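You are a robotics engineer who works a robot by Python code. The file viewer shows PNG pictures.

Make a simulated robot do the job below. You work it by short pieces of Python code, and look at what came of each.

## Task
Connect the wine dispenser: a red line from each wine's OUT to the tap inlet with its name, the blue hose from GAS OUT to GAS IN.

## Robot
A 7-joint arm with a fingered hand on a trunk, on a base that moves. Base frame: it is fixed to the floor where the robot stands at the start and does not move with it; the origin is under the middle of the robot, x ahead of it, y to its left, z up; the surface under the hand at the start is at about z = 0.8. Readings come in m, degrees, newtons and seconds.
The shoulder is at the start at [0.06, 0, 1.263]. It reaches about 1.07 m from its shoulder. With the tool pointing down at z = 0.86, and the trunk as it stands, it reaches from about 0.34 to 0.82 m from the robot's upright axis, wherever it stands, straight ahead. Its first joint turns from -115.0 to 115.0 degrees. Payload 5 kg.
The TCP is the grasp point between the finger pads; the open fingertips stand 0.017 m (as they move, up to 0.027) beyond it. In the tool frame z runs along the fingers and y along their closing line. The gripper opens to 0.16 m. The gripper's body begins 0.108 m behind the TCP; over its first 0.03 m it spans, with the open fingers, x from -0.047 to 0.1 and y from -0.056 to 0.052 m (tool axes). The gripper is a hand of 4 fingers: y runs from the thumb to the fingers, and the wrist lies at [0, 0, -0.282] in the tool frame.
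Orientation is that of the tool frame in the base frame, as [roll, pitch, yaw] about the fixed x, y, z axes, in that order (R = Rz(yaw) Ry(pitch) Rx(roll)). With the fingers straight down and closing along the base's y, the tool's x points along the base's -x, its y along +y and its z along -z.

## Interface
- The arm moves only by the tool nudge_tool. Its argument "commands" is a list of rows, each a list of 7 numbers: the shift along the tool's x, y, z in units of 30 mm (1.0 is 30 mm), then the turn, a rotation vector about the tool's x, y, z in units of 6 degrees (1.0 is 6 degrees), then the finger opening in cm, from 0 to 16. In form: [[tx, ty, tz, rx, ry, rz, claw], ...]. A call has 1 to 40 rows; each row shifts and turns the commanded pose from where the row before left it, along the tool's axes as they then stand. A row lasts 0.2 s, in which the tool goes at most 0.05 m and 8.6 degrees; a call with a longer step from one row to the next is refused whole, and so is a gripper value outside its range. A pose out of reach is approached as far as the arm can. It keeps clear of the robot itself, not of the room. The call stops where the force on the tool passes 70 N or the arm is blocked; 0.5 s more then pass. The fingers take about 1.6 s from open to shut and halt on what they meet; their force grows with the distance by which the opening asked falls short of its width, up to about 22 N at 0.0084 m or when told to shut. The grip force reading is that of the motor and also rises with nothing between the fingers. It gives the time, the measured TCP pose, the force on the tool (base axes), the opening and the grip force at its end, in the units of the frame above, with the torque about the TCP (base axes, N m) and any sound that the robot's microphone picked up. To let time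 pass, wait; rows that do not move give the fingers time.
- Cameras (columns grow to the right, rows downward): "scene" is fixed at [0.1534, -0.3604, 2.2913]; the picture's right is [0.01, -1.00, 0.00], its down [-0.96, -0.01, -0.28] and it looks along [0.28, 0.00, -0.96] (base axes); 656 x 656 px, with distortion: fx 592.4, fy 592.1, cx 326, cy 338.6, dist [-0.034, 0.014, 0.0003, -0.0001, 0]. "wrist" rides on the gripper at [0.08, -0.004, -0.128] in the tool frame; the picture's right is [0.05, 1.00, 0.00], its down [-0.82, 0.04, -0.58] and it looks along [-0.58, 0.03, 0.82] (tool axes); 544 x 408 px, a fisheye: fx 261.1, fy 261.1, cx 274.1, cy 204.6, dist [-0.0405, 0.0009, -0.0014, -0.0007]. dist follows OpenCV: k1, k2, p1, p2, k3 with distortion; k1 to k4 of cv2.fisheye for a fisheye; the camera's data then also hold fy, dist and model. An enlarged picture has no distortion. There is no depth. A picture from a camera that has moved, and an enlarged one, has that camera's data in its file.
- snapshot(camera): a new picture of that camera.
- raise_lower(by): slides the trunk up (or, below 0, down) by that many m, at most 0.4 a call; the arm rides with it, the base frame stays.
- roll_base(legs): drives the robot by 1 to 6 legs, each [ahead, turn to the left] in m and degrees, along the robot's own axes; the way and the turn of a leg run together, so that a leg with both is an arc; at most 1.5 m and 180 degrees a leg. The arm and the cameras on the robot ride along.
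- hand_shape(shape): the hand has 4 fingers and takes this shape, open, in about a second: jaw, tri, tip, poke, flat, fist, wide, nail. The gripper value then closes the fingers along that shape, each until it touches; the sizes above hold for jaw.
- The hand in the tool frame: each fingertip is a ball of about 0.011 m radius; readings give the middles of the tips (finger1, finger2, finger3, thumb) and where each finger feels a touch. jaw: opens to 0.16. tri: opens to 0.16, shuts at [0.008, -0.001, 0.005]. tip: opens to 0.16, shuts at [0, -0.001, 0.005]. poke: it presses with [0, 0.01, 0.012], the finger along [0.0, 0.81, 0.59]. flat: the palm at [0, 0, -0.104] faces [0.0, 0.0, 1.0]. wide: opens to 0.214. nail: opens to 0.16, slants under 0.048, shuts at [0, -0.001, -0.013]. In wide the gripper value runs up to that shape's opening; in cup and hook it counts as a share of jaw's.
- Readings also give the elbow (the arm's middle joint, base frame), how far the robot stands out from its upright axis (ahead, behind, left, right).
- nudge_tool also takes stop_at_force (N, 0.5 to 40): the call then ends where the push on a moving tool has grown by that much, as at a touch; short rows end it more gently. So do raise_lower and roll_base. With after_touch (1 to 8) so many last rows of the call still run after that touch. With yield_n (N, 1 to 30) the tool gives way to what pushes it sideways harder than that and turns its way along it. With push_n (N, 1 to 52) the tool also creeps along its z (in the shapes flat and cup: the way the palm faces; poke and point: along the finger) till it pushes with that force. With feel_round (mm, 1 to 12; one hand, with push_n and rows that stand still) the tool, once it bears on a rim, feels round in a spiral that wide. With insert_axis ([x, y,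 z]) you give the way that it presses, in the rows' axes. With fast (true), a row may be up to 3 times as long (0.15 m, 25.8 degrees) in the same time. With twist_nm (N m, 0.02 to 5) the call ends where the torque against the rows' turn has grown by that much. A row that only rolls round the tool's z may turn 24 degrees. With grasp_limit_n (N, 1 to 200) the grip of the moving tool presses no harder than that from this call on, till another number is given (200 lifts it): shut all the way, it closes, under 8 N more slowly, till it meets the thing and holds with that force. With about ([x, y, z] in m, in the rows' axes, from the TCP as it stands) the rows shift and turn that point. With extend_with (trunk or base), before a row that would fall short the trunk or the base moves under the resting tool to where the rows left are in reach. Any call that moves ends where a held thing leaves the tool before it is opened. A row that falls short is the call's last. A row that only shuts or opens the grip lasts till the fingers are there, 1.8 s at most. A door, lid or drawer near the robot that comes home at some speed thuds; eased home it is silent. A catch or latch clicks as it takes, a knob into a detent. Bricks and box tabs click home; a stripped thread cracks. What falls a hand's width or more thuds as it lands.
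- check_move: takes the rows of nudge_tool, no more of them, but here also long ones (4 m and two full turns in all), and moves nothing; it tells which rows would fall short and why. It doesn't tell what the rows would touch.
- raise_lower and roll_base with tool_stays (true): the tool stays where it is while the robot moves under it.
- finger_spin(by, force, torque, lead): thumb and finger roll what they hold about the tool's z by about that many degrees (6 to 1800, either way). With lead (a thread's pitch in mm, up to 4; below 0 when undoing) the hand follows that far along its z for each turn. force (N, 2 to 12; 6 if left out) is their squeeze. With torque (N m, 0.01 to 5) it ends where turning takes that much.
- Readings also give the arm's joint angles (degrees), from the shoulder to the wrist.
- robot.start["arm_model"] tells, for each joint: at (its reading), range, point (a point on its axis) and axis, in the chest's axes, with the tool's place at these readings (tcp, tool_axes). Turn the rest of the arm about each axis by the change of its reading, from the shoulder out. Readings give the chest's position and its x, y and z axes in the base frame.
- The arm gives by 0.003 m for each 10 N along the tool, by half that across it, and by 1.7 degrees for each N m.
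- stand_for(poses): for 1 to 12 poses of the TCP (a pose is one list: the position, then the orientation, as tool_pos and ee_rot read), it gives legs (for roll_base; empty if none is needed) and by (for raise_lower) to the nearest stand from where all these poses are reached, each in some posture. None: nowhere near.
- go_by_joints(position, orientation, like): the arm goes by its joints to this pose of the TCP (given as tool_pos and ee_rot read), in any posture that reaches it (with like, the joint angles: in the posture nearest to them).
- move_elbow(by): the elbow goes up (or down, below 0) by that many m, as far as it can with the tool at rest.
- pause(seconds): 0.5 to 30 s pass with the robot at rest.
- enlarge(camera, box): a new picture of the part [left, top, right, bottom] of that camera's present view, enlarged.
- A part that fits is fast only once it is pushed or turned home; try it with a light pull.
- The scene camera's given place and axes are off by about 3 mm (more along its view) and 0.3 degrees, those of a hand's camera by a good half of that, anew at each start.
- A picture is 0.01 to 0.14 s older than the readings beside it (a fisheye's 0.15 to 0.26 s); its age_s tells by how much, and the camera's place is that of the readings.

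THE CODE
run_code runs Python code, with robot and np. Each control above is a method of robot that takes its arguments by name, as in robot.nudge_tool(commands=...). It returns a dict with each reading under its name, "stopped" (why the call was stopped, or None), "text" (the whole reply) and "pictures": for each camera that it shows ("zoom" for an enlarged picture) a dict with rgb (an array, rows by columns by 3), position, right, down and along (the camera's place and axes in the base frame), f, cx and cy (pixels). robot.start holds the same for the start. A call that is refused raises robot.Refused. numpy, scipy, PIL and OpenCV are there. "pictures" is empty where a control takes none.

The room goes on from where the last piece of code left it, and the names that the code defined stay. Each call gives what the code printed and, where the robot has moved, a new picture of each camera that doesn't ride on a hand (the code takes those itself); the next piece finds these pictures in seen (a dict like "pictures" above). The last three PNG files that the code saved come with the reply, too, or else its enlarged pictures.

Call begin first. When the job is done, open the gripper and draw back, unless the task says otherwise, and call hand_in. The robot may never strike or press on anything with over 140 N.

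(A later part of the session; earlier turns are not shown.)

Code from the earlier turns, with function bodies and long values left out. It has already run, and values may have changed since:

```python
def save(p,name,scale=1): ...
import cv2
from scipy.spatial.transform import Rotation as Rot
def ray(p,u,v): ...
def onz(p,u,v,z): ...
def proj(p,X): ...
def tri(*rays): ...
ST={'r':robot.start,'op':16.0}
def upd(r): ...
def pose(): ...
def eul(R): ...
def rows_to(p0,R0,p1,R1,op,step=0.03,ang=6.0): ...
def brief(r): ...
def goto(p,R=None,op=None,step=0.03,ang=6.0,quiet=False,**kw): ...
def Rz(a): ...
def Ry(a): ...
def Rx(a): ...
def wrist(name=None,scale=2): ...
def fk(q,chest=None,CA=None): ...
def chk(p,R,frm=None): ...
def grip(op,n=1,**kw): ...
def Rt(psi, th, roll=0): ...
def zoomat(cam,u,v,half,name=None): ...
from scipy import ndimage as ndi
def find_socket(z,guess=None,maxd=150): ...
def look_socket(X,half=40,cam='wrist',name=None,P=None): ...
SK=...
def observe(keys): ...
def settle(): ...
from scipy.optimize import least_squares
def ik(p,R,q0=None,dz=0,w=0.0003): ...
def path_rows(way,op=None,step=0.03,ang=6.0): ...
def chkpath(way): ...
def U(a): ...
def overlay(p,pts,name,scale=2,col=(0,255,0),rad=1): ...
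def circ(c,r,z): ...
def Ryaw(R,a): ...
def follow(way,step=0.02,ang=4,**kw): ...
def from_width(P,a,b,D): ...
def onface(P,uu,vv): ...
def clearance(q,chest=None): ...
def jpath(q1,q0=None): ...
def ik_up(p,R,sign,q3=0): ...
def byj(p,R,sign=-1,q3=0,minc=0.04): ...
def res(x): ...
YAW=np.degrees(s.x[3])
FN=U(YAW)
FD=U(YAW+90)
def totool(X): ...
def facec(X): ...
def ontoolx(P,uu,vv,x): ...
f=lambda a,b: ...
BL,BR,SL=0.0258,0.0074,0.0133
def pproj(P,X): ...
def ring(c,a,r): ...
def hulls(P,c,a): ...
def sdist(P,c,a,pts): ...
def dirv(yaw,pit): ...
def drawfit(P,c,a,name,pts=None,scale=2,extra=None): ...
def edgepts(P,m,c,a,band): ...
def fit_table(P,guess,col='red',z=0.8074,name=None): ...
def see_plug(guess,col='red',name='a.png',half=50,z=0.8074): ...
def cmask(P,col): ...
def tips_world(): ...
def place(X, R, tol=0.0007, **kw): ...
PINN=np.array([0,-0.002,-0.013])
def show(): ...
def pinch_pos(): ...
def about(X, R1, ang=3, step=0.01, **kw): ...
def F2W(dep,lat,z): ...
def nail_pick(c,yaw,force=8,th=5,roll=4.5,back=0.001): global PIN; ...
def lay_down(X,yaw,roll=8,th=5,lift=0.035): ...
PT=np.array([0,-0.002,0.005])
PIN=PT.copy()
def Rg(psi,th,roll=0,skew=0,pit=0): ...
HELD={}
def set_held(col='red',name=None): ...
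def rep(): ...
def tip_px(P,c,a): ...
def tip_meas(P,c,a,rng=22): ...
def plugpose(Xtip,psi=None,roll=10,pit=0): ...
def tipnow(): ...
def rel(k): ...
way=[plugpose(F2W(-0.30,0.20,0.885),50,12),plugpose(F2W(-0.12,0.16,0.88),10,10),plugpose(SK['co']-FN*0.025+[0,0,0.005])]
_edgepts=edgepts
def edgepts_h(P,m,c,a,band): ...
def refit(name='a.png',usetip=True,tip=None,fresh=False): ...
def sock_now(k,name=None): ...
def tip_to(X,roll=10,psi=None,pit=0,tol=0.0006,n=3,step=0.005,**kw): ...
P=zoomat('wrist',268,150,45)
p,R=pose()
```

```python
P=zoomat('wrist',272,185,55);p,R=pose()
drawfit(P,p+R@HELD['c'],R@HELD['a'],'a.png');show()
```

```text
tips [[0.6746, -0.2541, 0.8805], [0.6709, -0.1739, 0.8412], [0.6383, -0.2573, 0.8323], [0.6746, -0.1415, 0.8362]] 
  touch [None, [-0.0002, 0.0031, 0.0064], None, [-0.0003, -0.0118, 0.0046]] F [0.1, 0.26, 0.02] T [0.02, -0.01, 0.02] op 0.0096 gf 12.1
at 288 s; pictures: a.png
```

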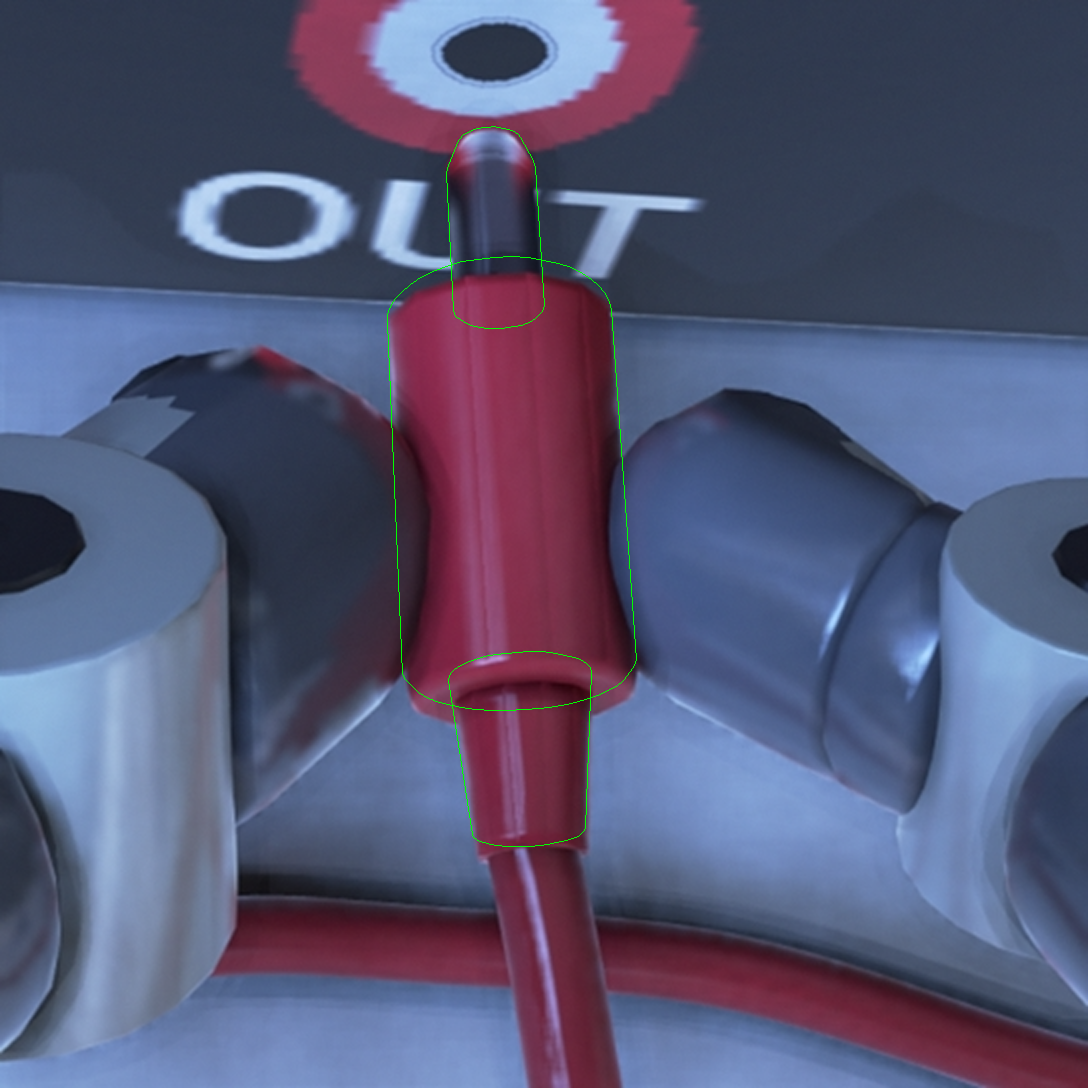

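```python
def camrel():
    r=robot.snapshot(camera='wrist');P=r['pictures']['wrist'];p,R=pose()
    return R.T@(P['position']-p),R.T@np.stack([P['right'],P['down'],P['along']],1),r
o=camrel();print(o[0],o[1][:,2],[k for k in o[2]],P['position'])
grip(0,2,grasp_limit_n=200)
for i in range(4):
    o=camrel();print(o[0],o[1][:,2],o[2]['pictures']['wrist']['position'],ST['r']['tool_pos'],ST['r']['ee_rot'])
    settle()
```

```text
[ 0.0806 -0.0041 -0.1299] [-0.5768  0.0297  0.8163] ['stopped', 'text', 'taken', 'pictures'] [ 0.616  -0.1246  0.9816]
t=289.1 pos=[0.6678, -0.1621, 0.8426] rot=[163.3, -52.5, 4.3] F=[0.7, -0.5, 0.5] op=0.0096 gf=22.4 stop=None [[0.03, 0.0951, 0.0043], [0.0005, 0.0099, 0.0061], [-0.0305, 0.0957, 0.0041], [-0.0003, -0.0213, 0.0031]]
[ 0.0805 -0.0042 -0.13  ] [-0.5766  0.0293  0.8165] [ 0.616  -0.1245  0.9816] [0.6678, -0.1621, 0.8426] [163.3, -52.5, 4.3]
[ 0.0806 -0.0042 -0.13  ] [-0.5769  0.0297  0.8162] [ 0.6159 -0.1246  0.9816] [0.6677, -0.1621, 0.8426] [163.3, -52.5, 4.4]
[ 0.0806 -0.0042 -0.1299] [-0.5768  0.0297  0.8163] [ 0.616  -0.1246  0.9816] [0.6677, -0.1621, 0.8426] [163.3, -52.5, 4.4]
[ 0.0806 -0.0042 -0.1299] [-0.5768  0.0297  0.8163] [ 0.616  -0.1246  0.9816] [0.6677, -0.1621, 0.8426] [163.3, -52.5, 4.4]
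at 291 s; pictures: scene
```

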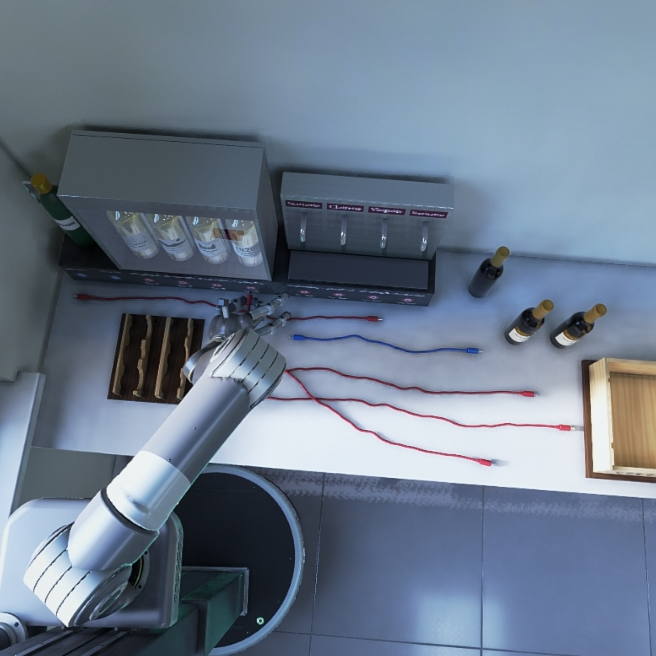

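```python
CP=np.array([0.0803,-0.004,-0.128]);
o=camrel();Uu,_,Vt=np.linalg.svd(o[1]);CR=Uu@Vt
def cpose(P):
    M=np.stack([P['right'],P['down'],P['along']],1);Uu,_,Vt=np.linalg.svd(M@CR.T);R=Uu@Vt
    return P['position']-R@CP,R
def set_held(col='red',name=None):
    P=zoomat('wrist',272,185,55);p,R=cpose(P)
    X=p+R@PIN+ (R@np.array([0.53,0,0.85]))*0.005;X[2]=0.8074
    c,yaw,e=fit_table(P,X,col,name=name)
    HELD.update(c=R.T@(c-p),a=R.T@U(yaw),col=col);HELD['c0']=HELD['c'].copy();HELD['a0']=HELD['a'].copy()
    HELD['tipoff']=-1.0
    rep()
def refit(name='a.png',usetip=True,tip=None,fresh=False,wz=15):
    if fresh: HELD['c']=HELD['c0'].copy();HELD['a']=HELD['a0'].copy()
    P=zoomat('wrist',272,185,55);p,R=cpose(P);m=cmask(P,HELD['col']);c0=p+R@HELD['c'];a0=R@HELD['a']
    ey=R[:,1]-a0*(R[:,1]@a0);ey/=np.linalg.norm(ey);ez=np.cross(a0,ey);piv=c0-a0*0.004
    def un(x):
        Q=Rot.from_rotvec(np.radians(x[3])*ey+np.radians(x[4])*ez).as_matrix()
        return piv+Q@(c0-piv)+(a0*x[0]+ey*x[1]+ez*x[2])/1000,Q@a0
    x=np.zeros(5);s=P['f']/((c0-P['position'])@P['along'])
    for band in (0.0025*s,0.0012*s,0.0008*s):
        pts=edgepts_h(P,m,*un(x),band)
        tp=(np.array(tip) if tip is not None else tip_meas(P,*un(x))[1]) if usetip else None
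        def f(e):
            y=x+e-1;c,a=un(y);o=[sdist(P,c,a,pts)-1.0,[y[2]*wz,y[3]*0.15]]
            if tp is not None:
                q,d=tip_px(P,c,a);o.append(np.full(12,(tp-q)@d-HELD['tipoff']))
            return np.concatenate(o)
        x=x+least_squares(f,np.ones(5),loss='soft_l1',f_scale=1.5,diff_step=0.05).x-1
    c,a=un(x);HELD['c']=R.T@(c-p);HELD['a']=R.T@a;print('refit change',x.round(1));rep()
    if name: drawfit(P,c,a,name,np.r_[pts,[tp]] if tp is not None else pts)
    return P
def shift(dv,step=0.003,dR=None,**kw):
    p,R=pose();return goto(p+np.array(dv),R if dR is None else dR@R,step=step,ang=2,quiet=True,**kw)
def aim(k,name='b.png'):
    P=zoomat('wrist',268,150,45);p,R=cpose(P);c=p+R@HELD['c'];a=R@HELD['a'];t=c+a*(BL/2+SL)
    b=find_socket(P,pproj(P,SK[k])[0],maxd=60)
    if b is None: X=SK[k];print('socket not found, model used')
    else:
        o,dd=ray(P,b[1],b[2]);X=o+dd*((SK[k]-o)@FN)/(dd@FN)
    v=t-X;e=np.array([v@FN,v@FD,v[2]]);print('tip - socket mm',(e*1000).round(1),'angles',np.degrees([np.arctan2(a@FD,a@FN),np.arcsin(a[2])]).round(1),'socket-model',((X-SK[k])*1000).round(1))
    if name: drawfit(P,c,a,name,extra=np.array([X,t-FN*e[0],t-2*FN*e[0]]))
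    return e
refit('a.png',tip=(491/2,127/2));aim('co')
```

```text
refit change [-0.6  0.4  0.1  4.  -0.4]
held c [ 1.9741 -3.3198  8.9016] theta 48.8 skew 5.7 pinch depth mm 17.1 spare behind front mm -1.8
tip - socket mm [-7.9  1.2  2.9] angles [1.3 3.8] socket-model [-0.  -0.3  0.4]
at 291 s; pictures: a.png, b.png
```

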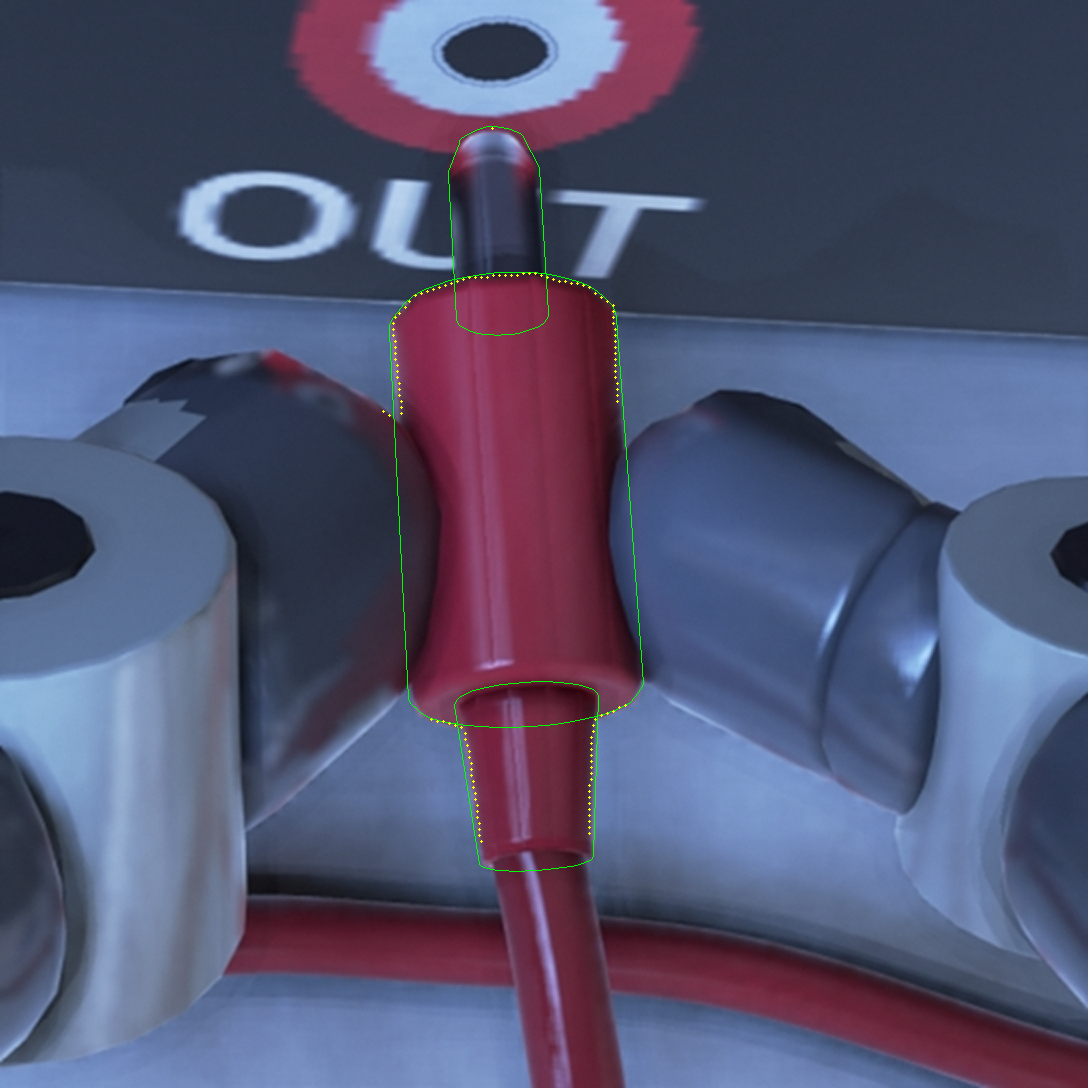

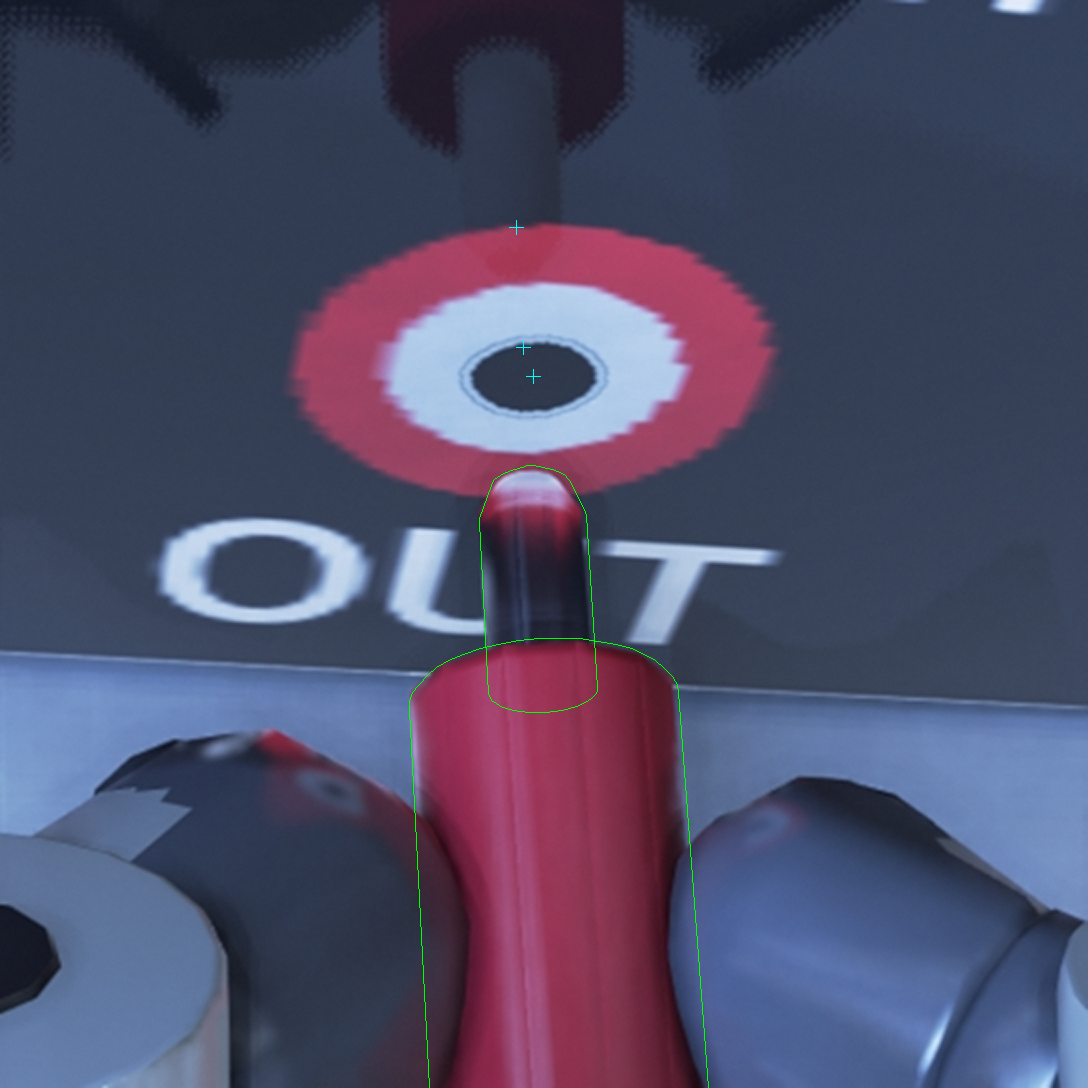

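```python
BL,BR,SL=0.026,0.0075,0.0135
ZP=0.8056
HELD['c']=HELD['c']+0.002*(HELD['c']-CP)/np.linalg.norm(HELD['c']-CP)
def set_held(col='red',name=None):
    P=zoomat('wrist',272,185,55);p,R=cpose(P)
    X=p+R@PIN+ (R@np.array([0.53,0,0.85]))*0.005;X[2]=ZP
    c,yaw,e=fit_table(P,X,col,z=ZP,name=name)
    HELD.update(c=R.T@(c-p),a=R.T@U(yaw),col=col);HELD['c0']=HELD['c'].copy();HELD['a0']=HELD['a'].copy()
    HELD['tipoff']=-1.0
    rep()
tip_to(SK['co']-FN*0.006,roll=22,n=1);settle()
P=zoomat('wrist',272,185,55);p,R=cpose(P);drawfit(P,p+R@HELD['c'],R@HELD['a'],'a.png')
e=aim('co')
```

```text
tip - socket mm [-6.4  0.2 -0.2] angles [-0.3 -0.1] socket-model [-0.1 -1.5  0.9]
at 293 s; pictures: scene, a.png, b.png
```

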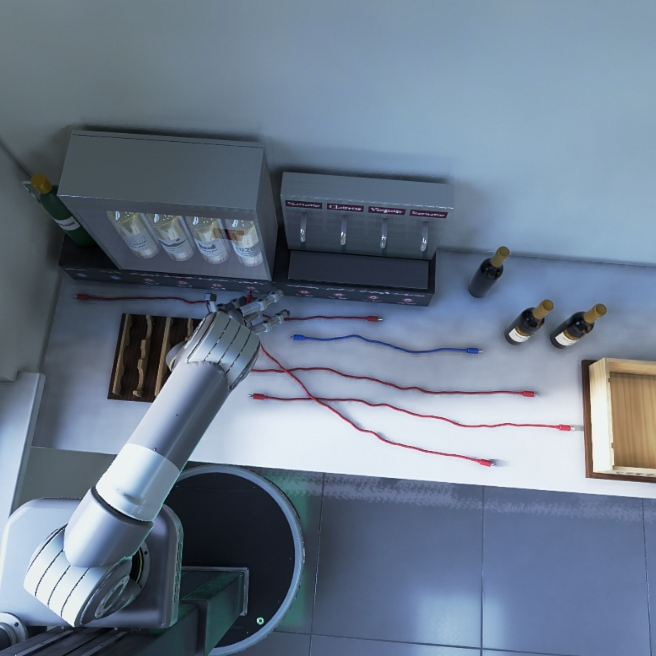

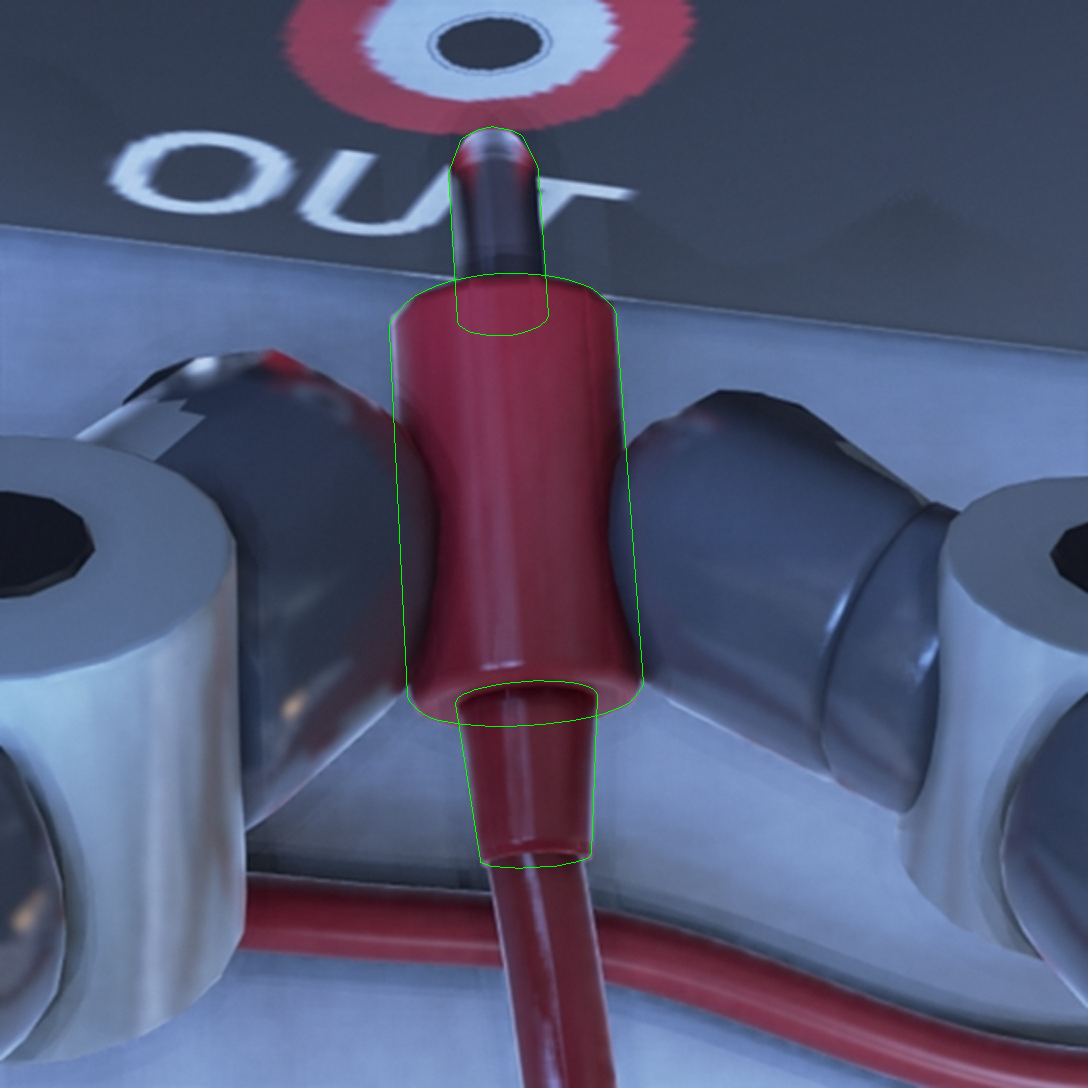

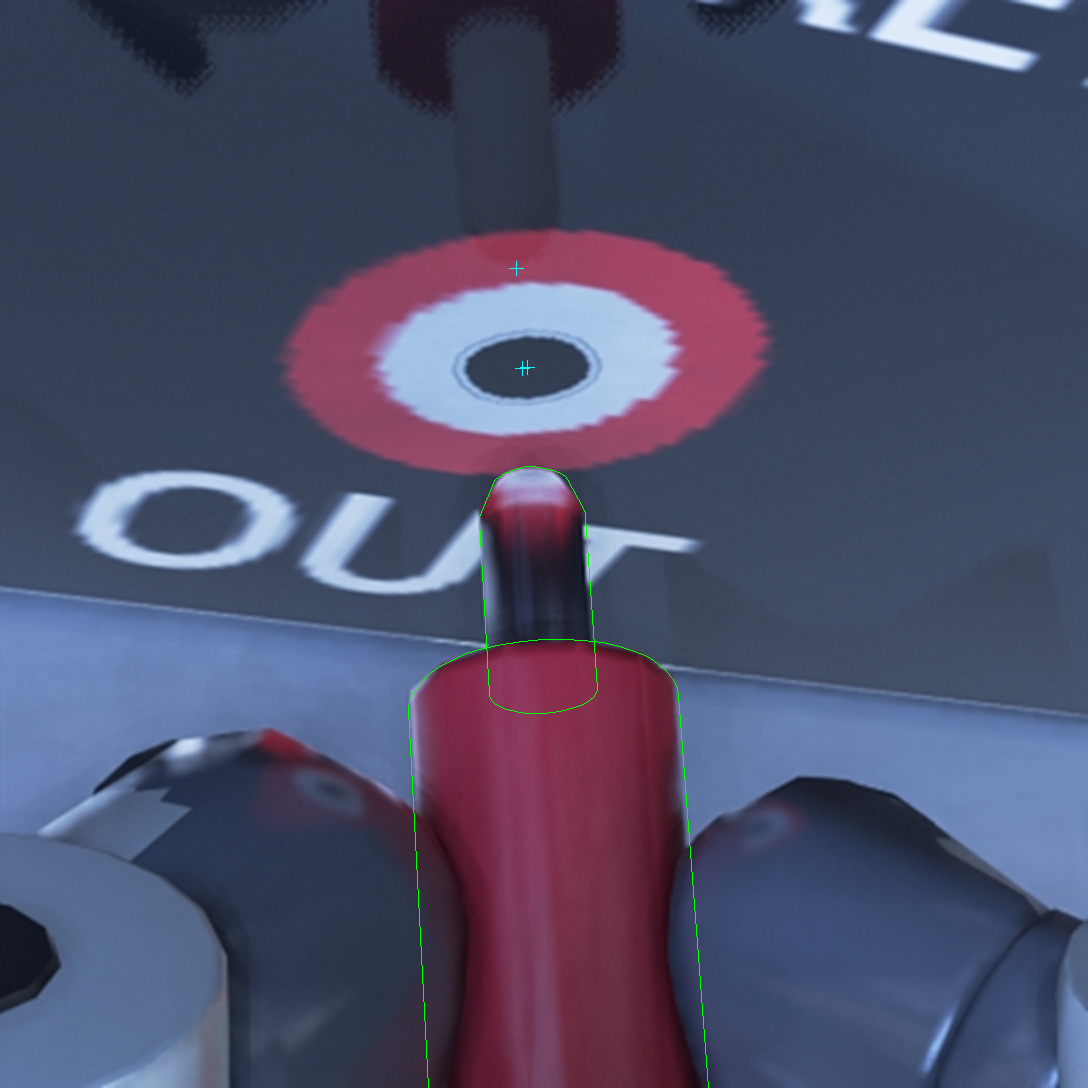

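```python
def ff(r=None):
    r=r or ST['r'];F=np.array(r.get('mean force',r['ft_force']));return np.array([F@FN,F@FD,F[2]]).round(1)
def snd(r): return [l for l in r['text'].split('\n') if 'sound' in l.lower() or 'click' in l.lower() or 'heard' in l.lower()]
def feed(mm,lat=0,up=0,**kw):
    p,R=pose();dv=R.T@(FN*mm+FD*lat+np.array([0,0,up]))/1000/0.03
    n=int(max(1,np.ceil(abs(mm)/2)))
    r=upd(robot.nudge_tool(commands=[[*map(float,dv/n),0,0,0,ST['op']]]*n+[[0,0,0,0,0,0,ST['op']]]*3,**kw))
    P=robot.snapshot(camera='wrist')['pictures']['wrist'];p,R=cpose(P);t=p+R@(HELD['c']+HELD['a']*(BL/2+SL))
    v=t-SK[CUR]
    print('tip',(np.array([v@FN,v@FD,v[2]])*1000).round(1),'F',ff(r),'op',r['opening'],'touch',[i for i,x in enumerate(r.get('touch',[])) if x],snd(r),r['stopped'] or '')
    return r,v@FN
CUR='co'
feed(4.5)
for i in range(5):
    r,dd=feed(2)
    if abs(ff(r)[0])>6: break
z=zoomat('wrist',270,170,55);save(z,'a.png',2)
```

```text
tip [-1.6 -0.9 -0. ] F [ 0.1 -0.3  0.1] op 0.0095 touch [1, 3] [] 
tip [ 0.5 -0.7  1.2] F [-0.5 -0.3 -0.1] op 0.0095 touch [1, 3] [] 
tip [ 1.1 -0.3  0.4] F [-0.4 -0.4 -0.4] op 0.0095 touch [1, 3] [] 
tip [ 3.8 -0.9  0.3] F [-1.4 -0.6 -0.5] op 0.0095 touch [1, 3] [] 
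tip [ 3.9 -0.9  0.8] F [-3.4 -1.1 -0.8] op 0.0095 touch [1, 3] [] 
tip [7.2 0.4 1.5] F [-2.7 -0.9 -0.9] op 0.0095 touch [1, 3] []
at 299 s; pictures: scene, a.png
```

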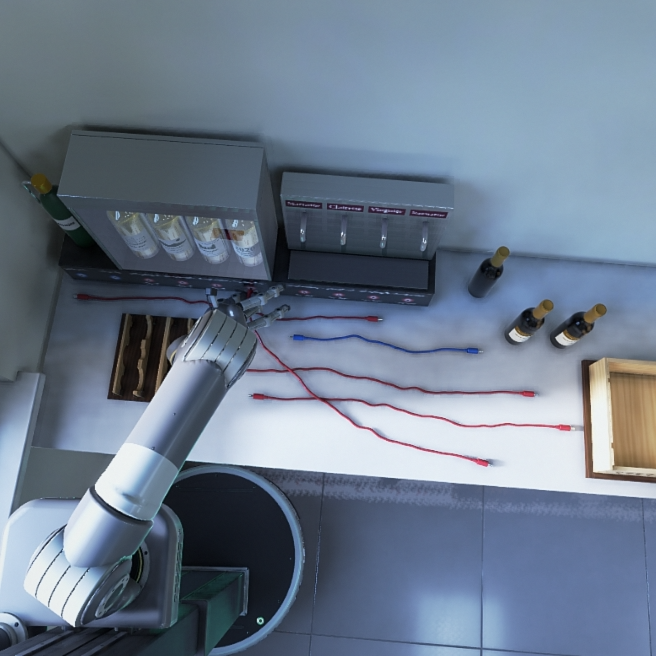

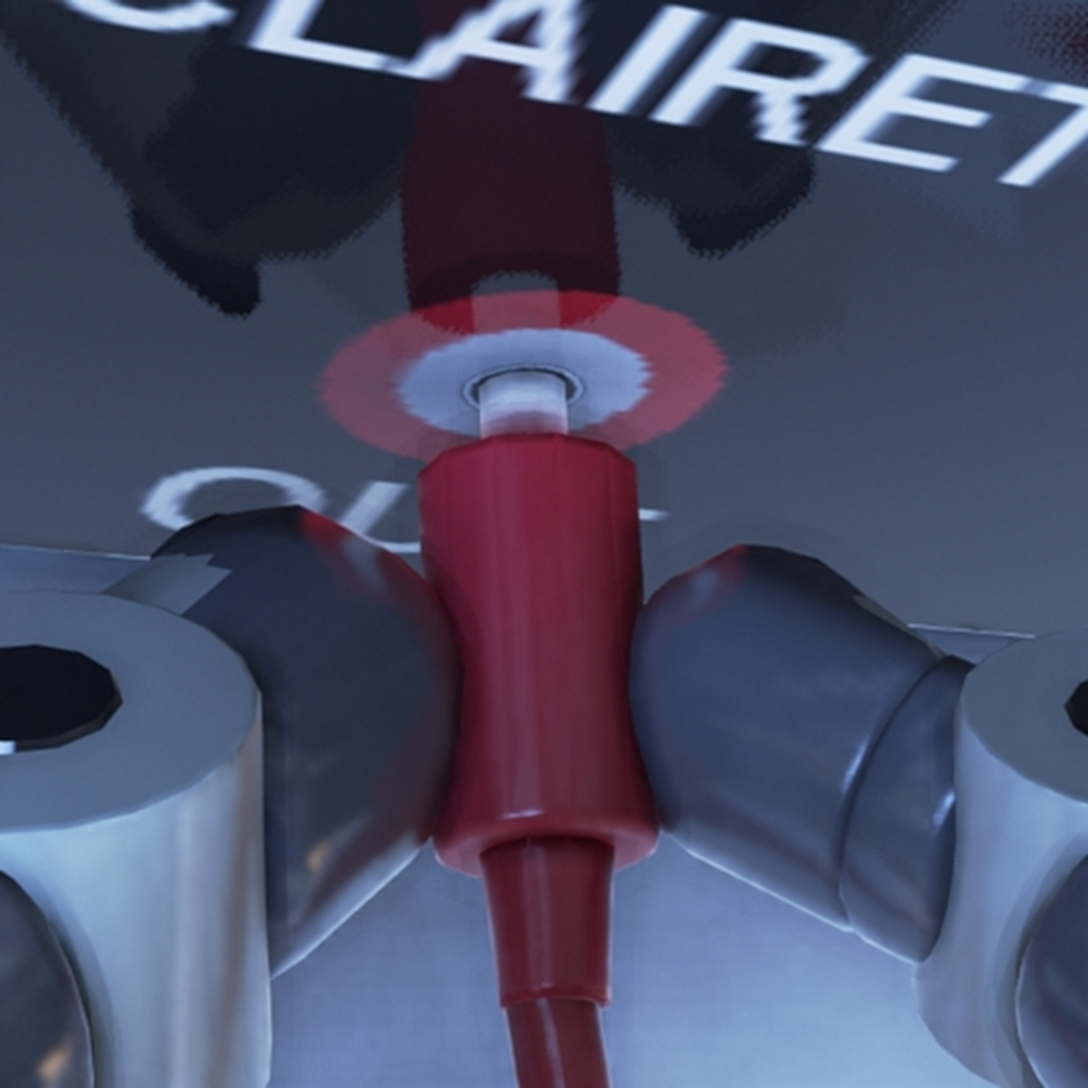

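```python
for i in range(8):
    r,dd=feed(2)
    if abs(ff(r)[0])>13: break
print(r['text'])
z=zoomat('wrist',270,170,55);save(z,'a.png',2)
```

```text
tip [ 8.8 -0.5  1.1] F [-6.  -0.7 -0.5] op 0.0094 touch [1, 3] [] 
tip [ 8.4 -0.7  1.1] F [-7.8 -0.5 -0.1] op 0.0094 touch [1, 3] [] 
tip [10.7  0.1  1.3] F [-9.4 -0.6 -0.4] op 0.0094 touch [1, 3] [] 
tip [10.1  0.8  0.4] F [-11.8  -0.8  -0.3] op 0.0093 touch [1, 3] [] 
tip [12.2 -0.2  0.1] F [-11.6  -0.7   0.2] op 0.0093 touch [0, 1, 3] ['heard: snap'] 
tip [13.2 -0.9  0.7] F [-13.3  -0.6  -0.3] op 0.0093 touch [0, 1, 3] [] 
time_s: 304.7
tool_pos: [0.6872, -0.1621, 0.8452]
ee_rot: [148.0, -45.9, 13.6]
ft_force: [-13.9, 1.3, -0.4]
mean force: [-13.3, 0.31, -0.33]
wrist_torque: [-0.07, -0.08, -0.2]
opening: 0.0093
gripper_force: 22.8
shape: tip
fingertips: [[0.03, 0.0951, 0.0043], [0.0005, 0.0099, 0.0061], [-0.0297, 0.0934, 0.0034], [-0.0003, -0.0213, 0.0031]]
touch: [[0.0363, 0.0941, 0.0098], [-0.0006, 0.0034, 0.0063], -, [0.0007, -0.0119, 0.0051]]
joint angles: [30.7, 82.2, 23.0, 101.9, 34.9, -71.0, 56.1]
elbow: [0.4013, -0.1825, 1.372]
joints allow a turn about the tool's z of: [110.0, -250.0]
trunk travel left (down, up): [-0.967, 0.023]
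robot x, y, heading: [0.002, 0.0001, 0.2]
stands out: [0.716, 0.302, 0.345, 0.345]
chest position: [-0.0004, -0.0007, 1.3579]
chest axes: [[1.0, -0.0001, 0.0009], [0.0001, 1.0, 0.0], [-0.0009, 0.0, 1.0]]
at 305 s; pictures: scene, a.png
```

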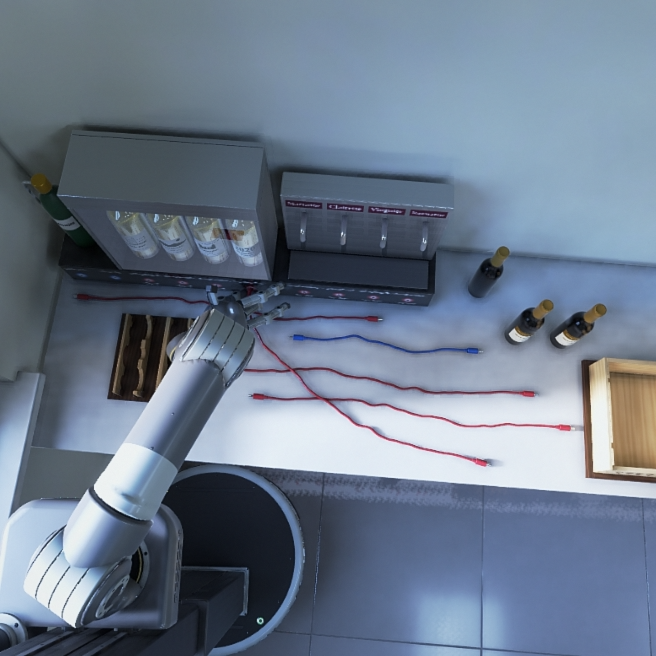

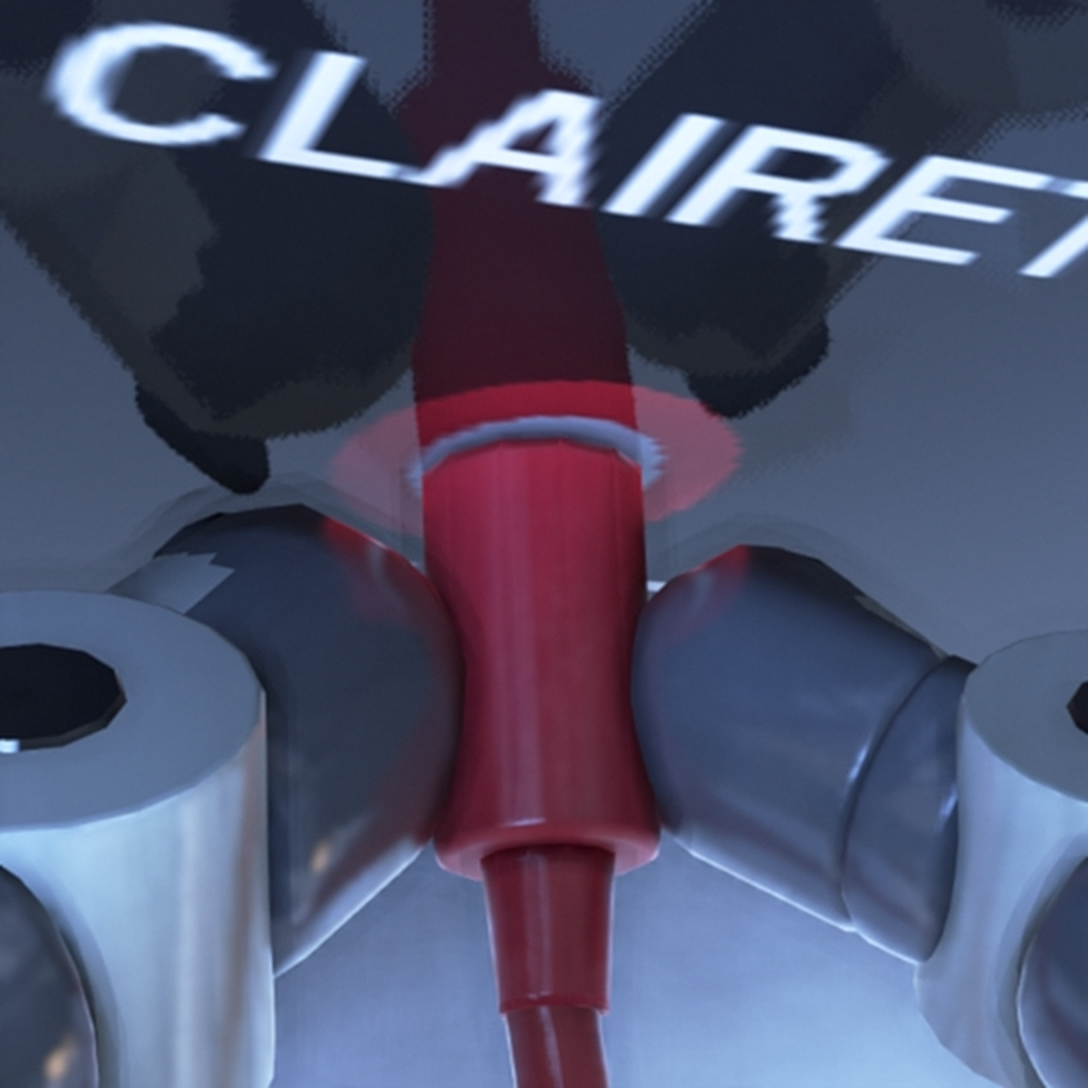

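```python
def unload_and_test(pull=2.5):
    for i in range(10):
        f=ff()[0]
        if f>pull-0.5: break
        r,dd=feed(-min(3,max(1.0,(pull-f)*0.45)))
    z=zoomat('wrist',270,170,55);save(z,'a.png',2)
    if ff()[0]>0.8: feed(ff()[0]*0.45)
def release(op=2.8,back=0.035,up=0.035):
    grip(1.7);grip(op)
    shift(-FN*0.012+[0,0,0.018],step=0.006);shift(-FN*(back-0.012)+[0,0,up-0.018],step=0.01);settle()
unload_and_test()
release()
W=wrist();uu,vv=proj(W,SK['co'])[0];z=zoomat('wrist',uu,vv+15,55);save(z,'b.png',2)
```

```text
tip [12.8 -1.2  0. ] F [-8.4 -0.3 -0.8] op 0.0093 touch [0, 1, 3] [] 
tip [12.1 -0.4  0.5] F [-2.7 -0.8 -1.7] op 0.0091 touch [0, 1, 3] [] 
tip [12.4 -0.8  0. ] F [ 1.4 -0.  -0.4] op 0.009 touch [0, 1, 3] [] 
tip [11.8 -0.4 -0.1] F [ 5.6 -0.8 -1.4] op 0.0089 touch [0, 1, 3] [] 
tip [12.9  0.6  0.5] F [ 1.  -0.1 -1.4] op 0.0089 touch [0, 1, 3] [] 
t=311.8 pos=[0.6869, -0.1625, 0.8455] rot=[147.8, -46.2, 14.4] F=[0.0, 0.5, 0.7] op=0.0164 gf=0.1 stop=None [[0.03, 0.1108, -0.0044], [-0.0005, 0.0182, 0.0064], [-0.0307, 0.107, -0.0023], [-0.0009, -0.0222, 0.0039]]
t=312.7 pos=[0.6869, -0.1626, 0.8453] rot=[147.8, -46.2, 14.4] F=[-0.2, -0.2, 0.7] op=0.0282 gf=0.1 stop=None [[0.03, 0.1214, -0.0119], [0.0003, 0.025, 0.0055], [-0.0303, 0.1239, -0.014], [0.0, -0.0269, 0.004]]
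at 315 s; pictures: scene, a.png, b.png
```

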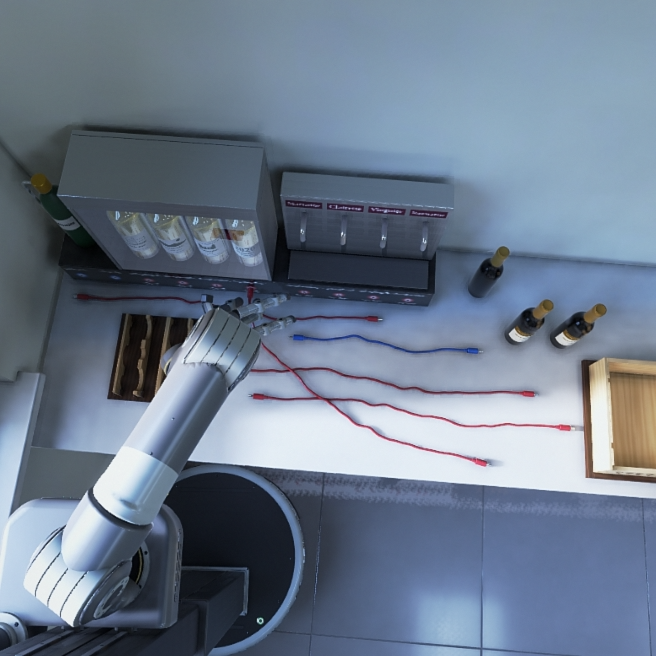

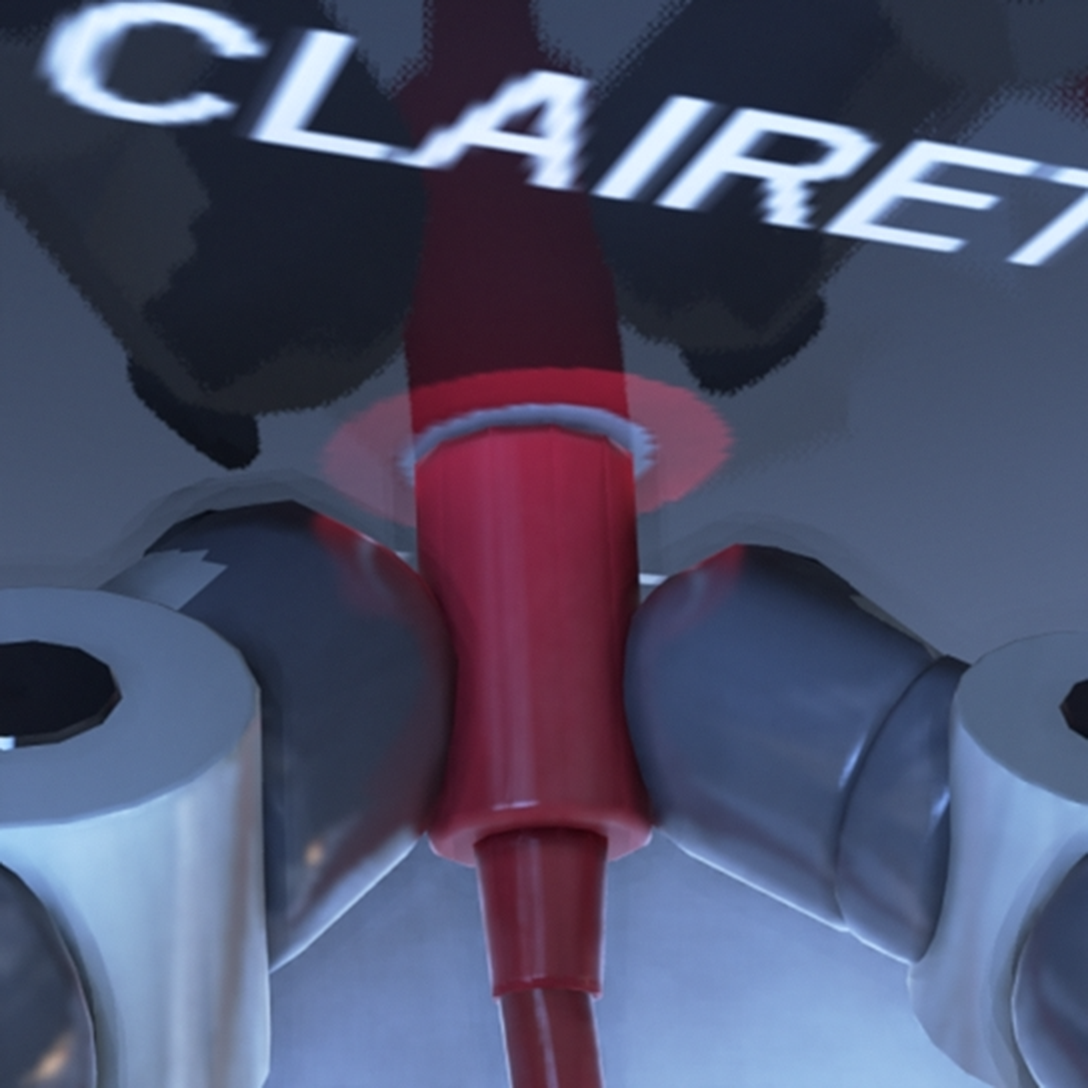

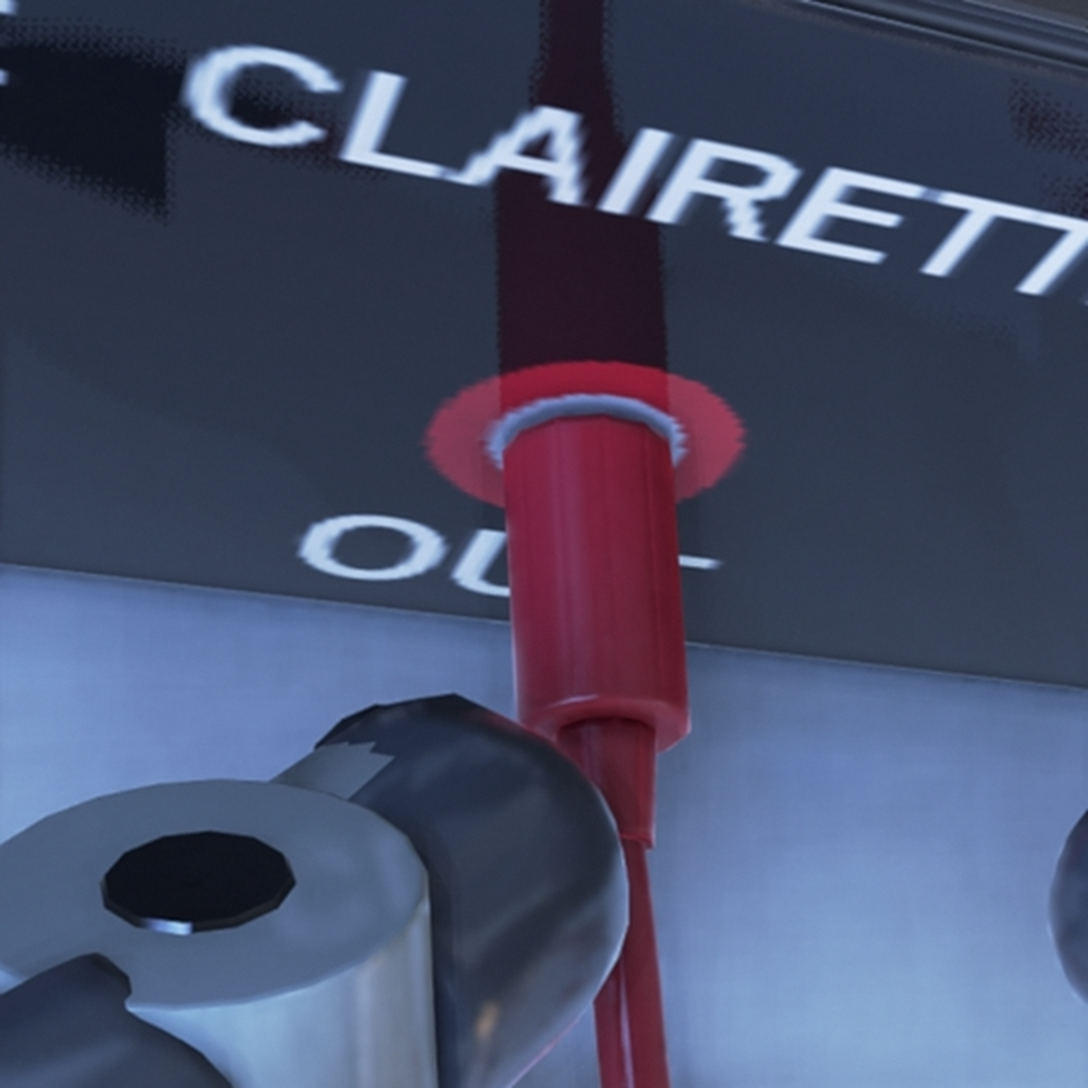

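```python
def cmask(P,col):
    im=cv2.GaussianBlur(P['rgb'],(0,0),0.8).astype(float)
    if col=='red': s=(im[...,0]-im[...,1])/(im[...,0]+im[...,1]+20); return s>0.09
    s=(im[...,2]-im[...,0])/(im[...,2]+im[...,0]+20); return s>0.42
def see_plug(guess,col='red',name='a.png',half=55,z=None):
    z=ZP if z is None else z
    guess=np.array([guess[0],guess[1],z]);W=wrist();uu,vv=proj(W,guess)[0]
    P=zoomat('wrist',uu,vv,half);o=fit_table(P,guess,col,z,name);print('plug',o[0],round(o[1],1),round(o[2],1),'face',facec(o[0]));return o
def shape(s,op):
    global PIN
    upd(robot.hand_shape(shape=s));ST['op']=op;upd(robot.nudge_tool(commands=[[0,0,0,0,0,0,float(op)]]));PIN=(PINN if s=='nail' else PT).copy()
# arc length of the blue hose from the first scene picture
zz=robot.enlarge(camera='scene',box=[285,240,495,450])['pictures']['zoom']
m=cmask(zz,'blue');xs=np.nonzero(m.any(0))[0];lab,n=ndi.label(m);big=np.argmax(ndi.sum(m,lab,range(1,n+1)))+1;m=lab==big
xs=np.nonzero(m.any(0))[0];Q=np.array([onz(zz,x,np.nonzero(m[:,x])[0].mean(),0.804) for x in xs[::6]]);print('blue length body front to body front',np.linalg.norm(np.diff(Q,axis=0),axis=1).sum(),Q[0],Q[-1])
follow([([0.60,-0.22,0.96],Rt(-10,45,5))])
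shape('nail',2.6)
way=[([0.58,-0.28,0.93],Rt(-50,25,4)),([0.587,-0.287,0.835],Rt(-92,5,4.5))]
print(chkpath(way));follow(way,step=0.03,ang=6);settle()
c,yaw,e=see_plug([0.588,-0.287],'blue',half=60)
```

```text
blue length body front to body front 0.48691097628289975 [ 0.5875 -0.2687  0.804 ] [ 0.558 -0.746  0.804]
t=317.2 pos=[0.5987, -0.2198, 0.9596] rot=[173.2, -44.9, -5.0] F=[-0.6, 0.4, 0.2] op=0.0281 gf=0.0 stop=None [52.0, 59.6, 25.8, 124.4, 12.9, -49.0, 64.2]
8 rows: every row is in reach
t=325.4 pos=[0.5866, -0.2866, 0.8351] rot=[175.3, -5.1, -91.7] F=[-0.4, -0.7, 0.3] op=0.0265 gf=0.1 stop=None [40.6, 75.3, 22.5, 77.9, 144.2, -46.5, 20.4]
plug [ 0.5819 -0.2863  0.8056] 89.0 2.6 face [-0.1186  0.0083  0.8056]
at 326 s; pictures: scene, a.png
```

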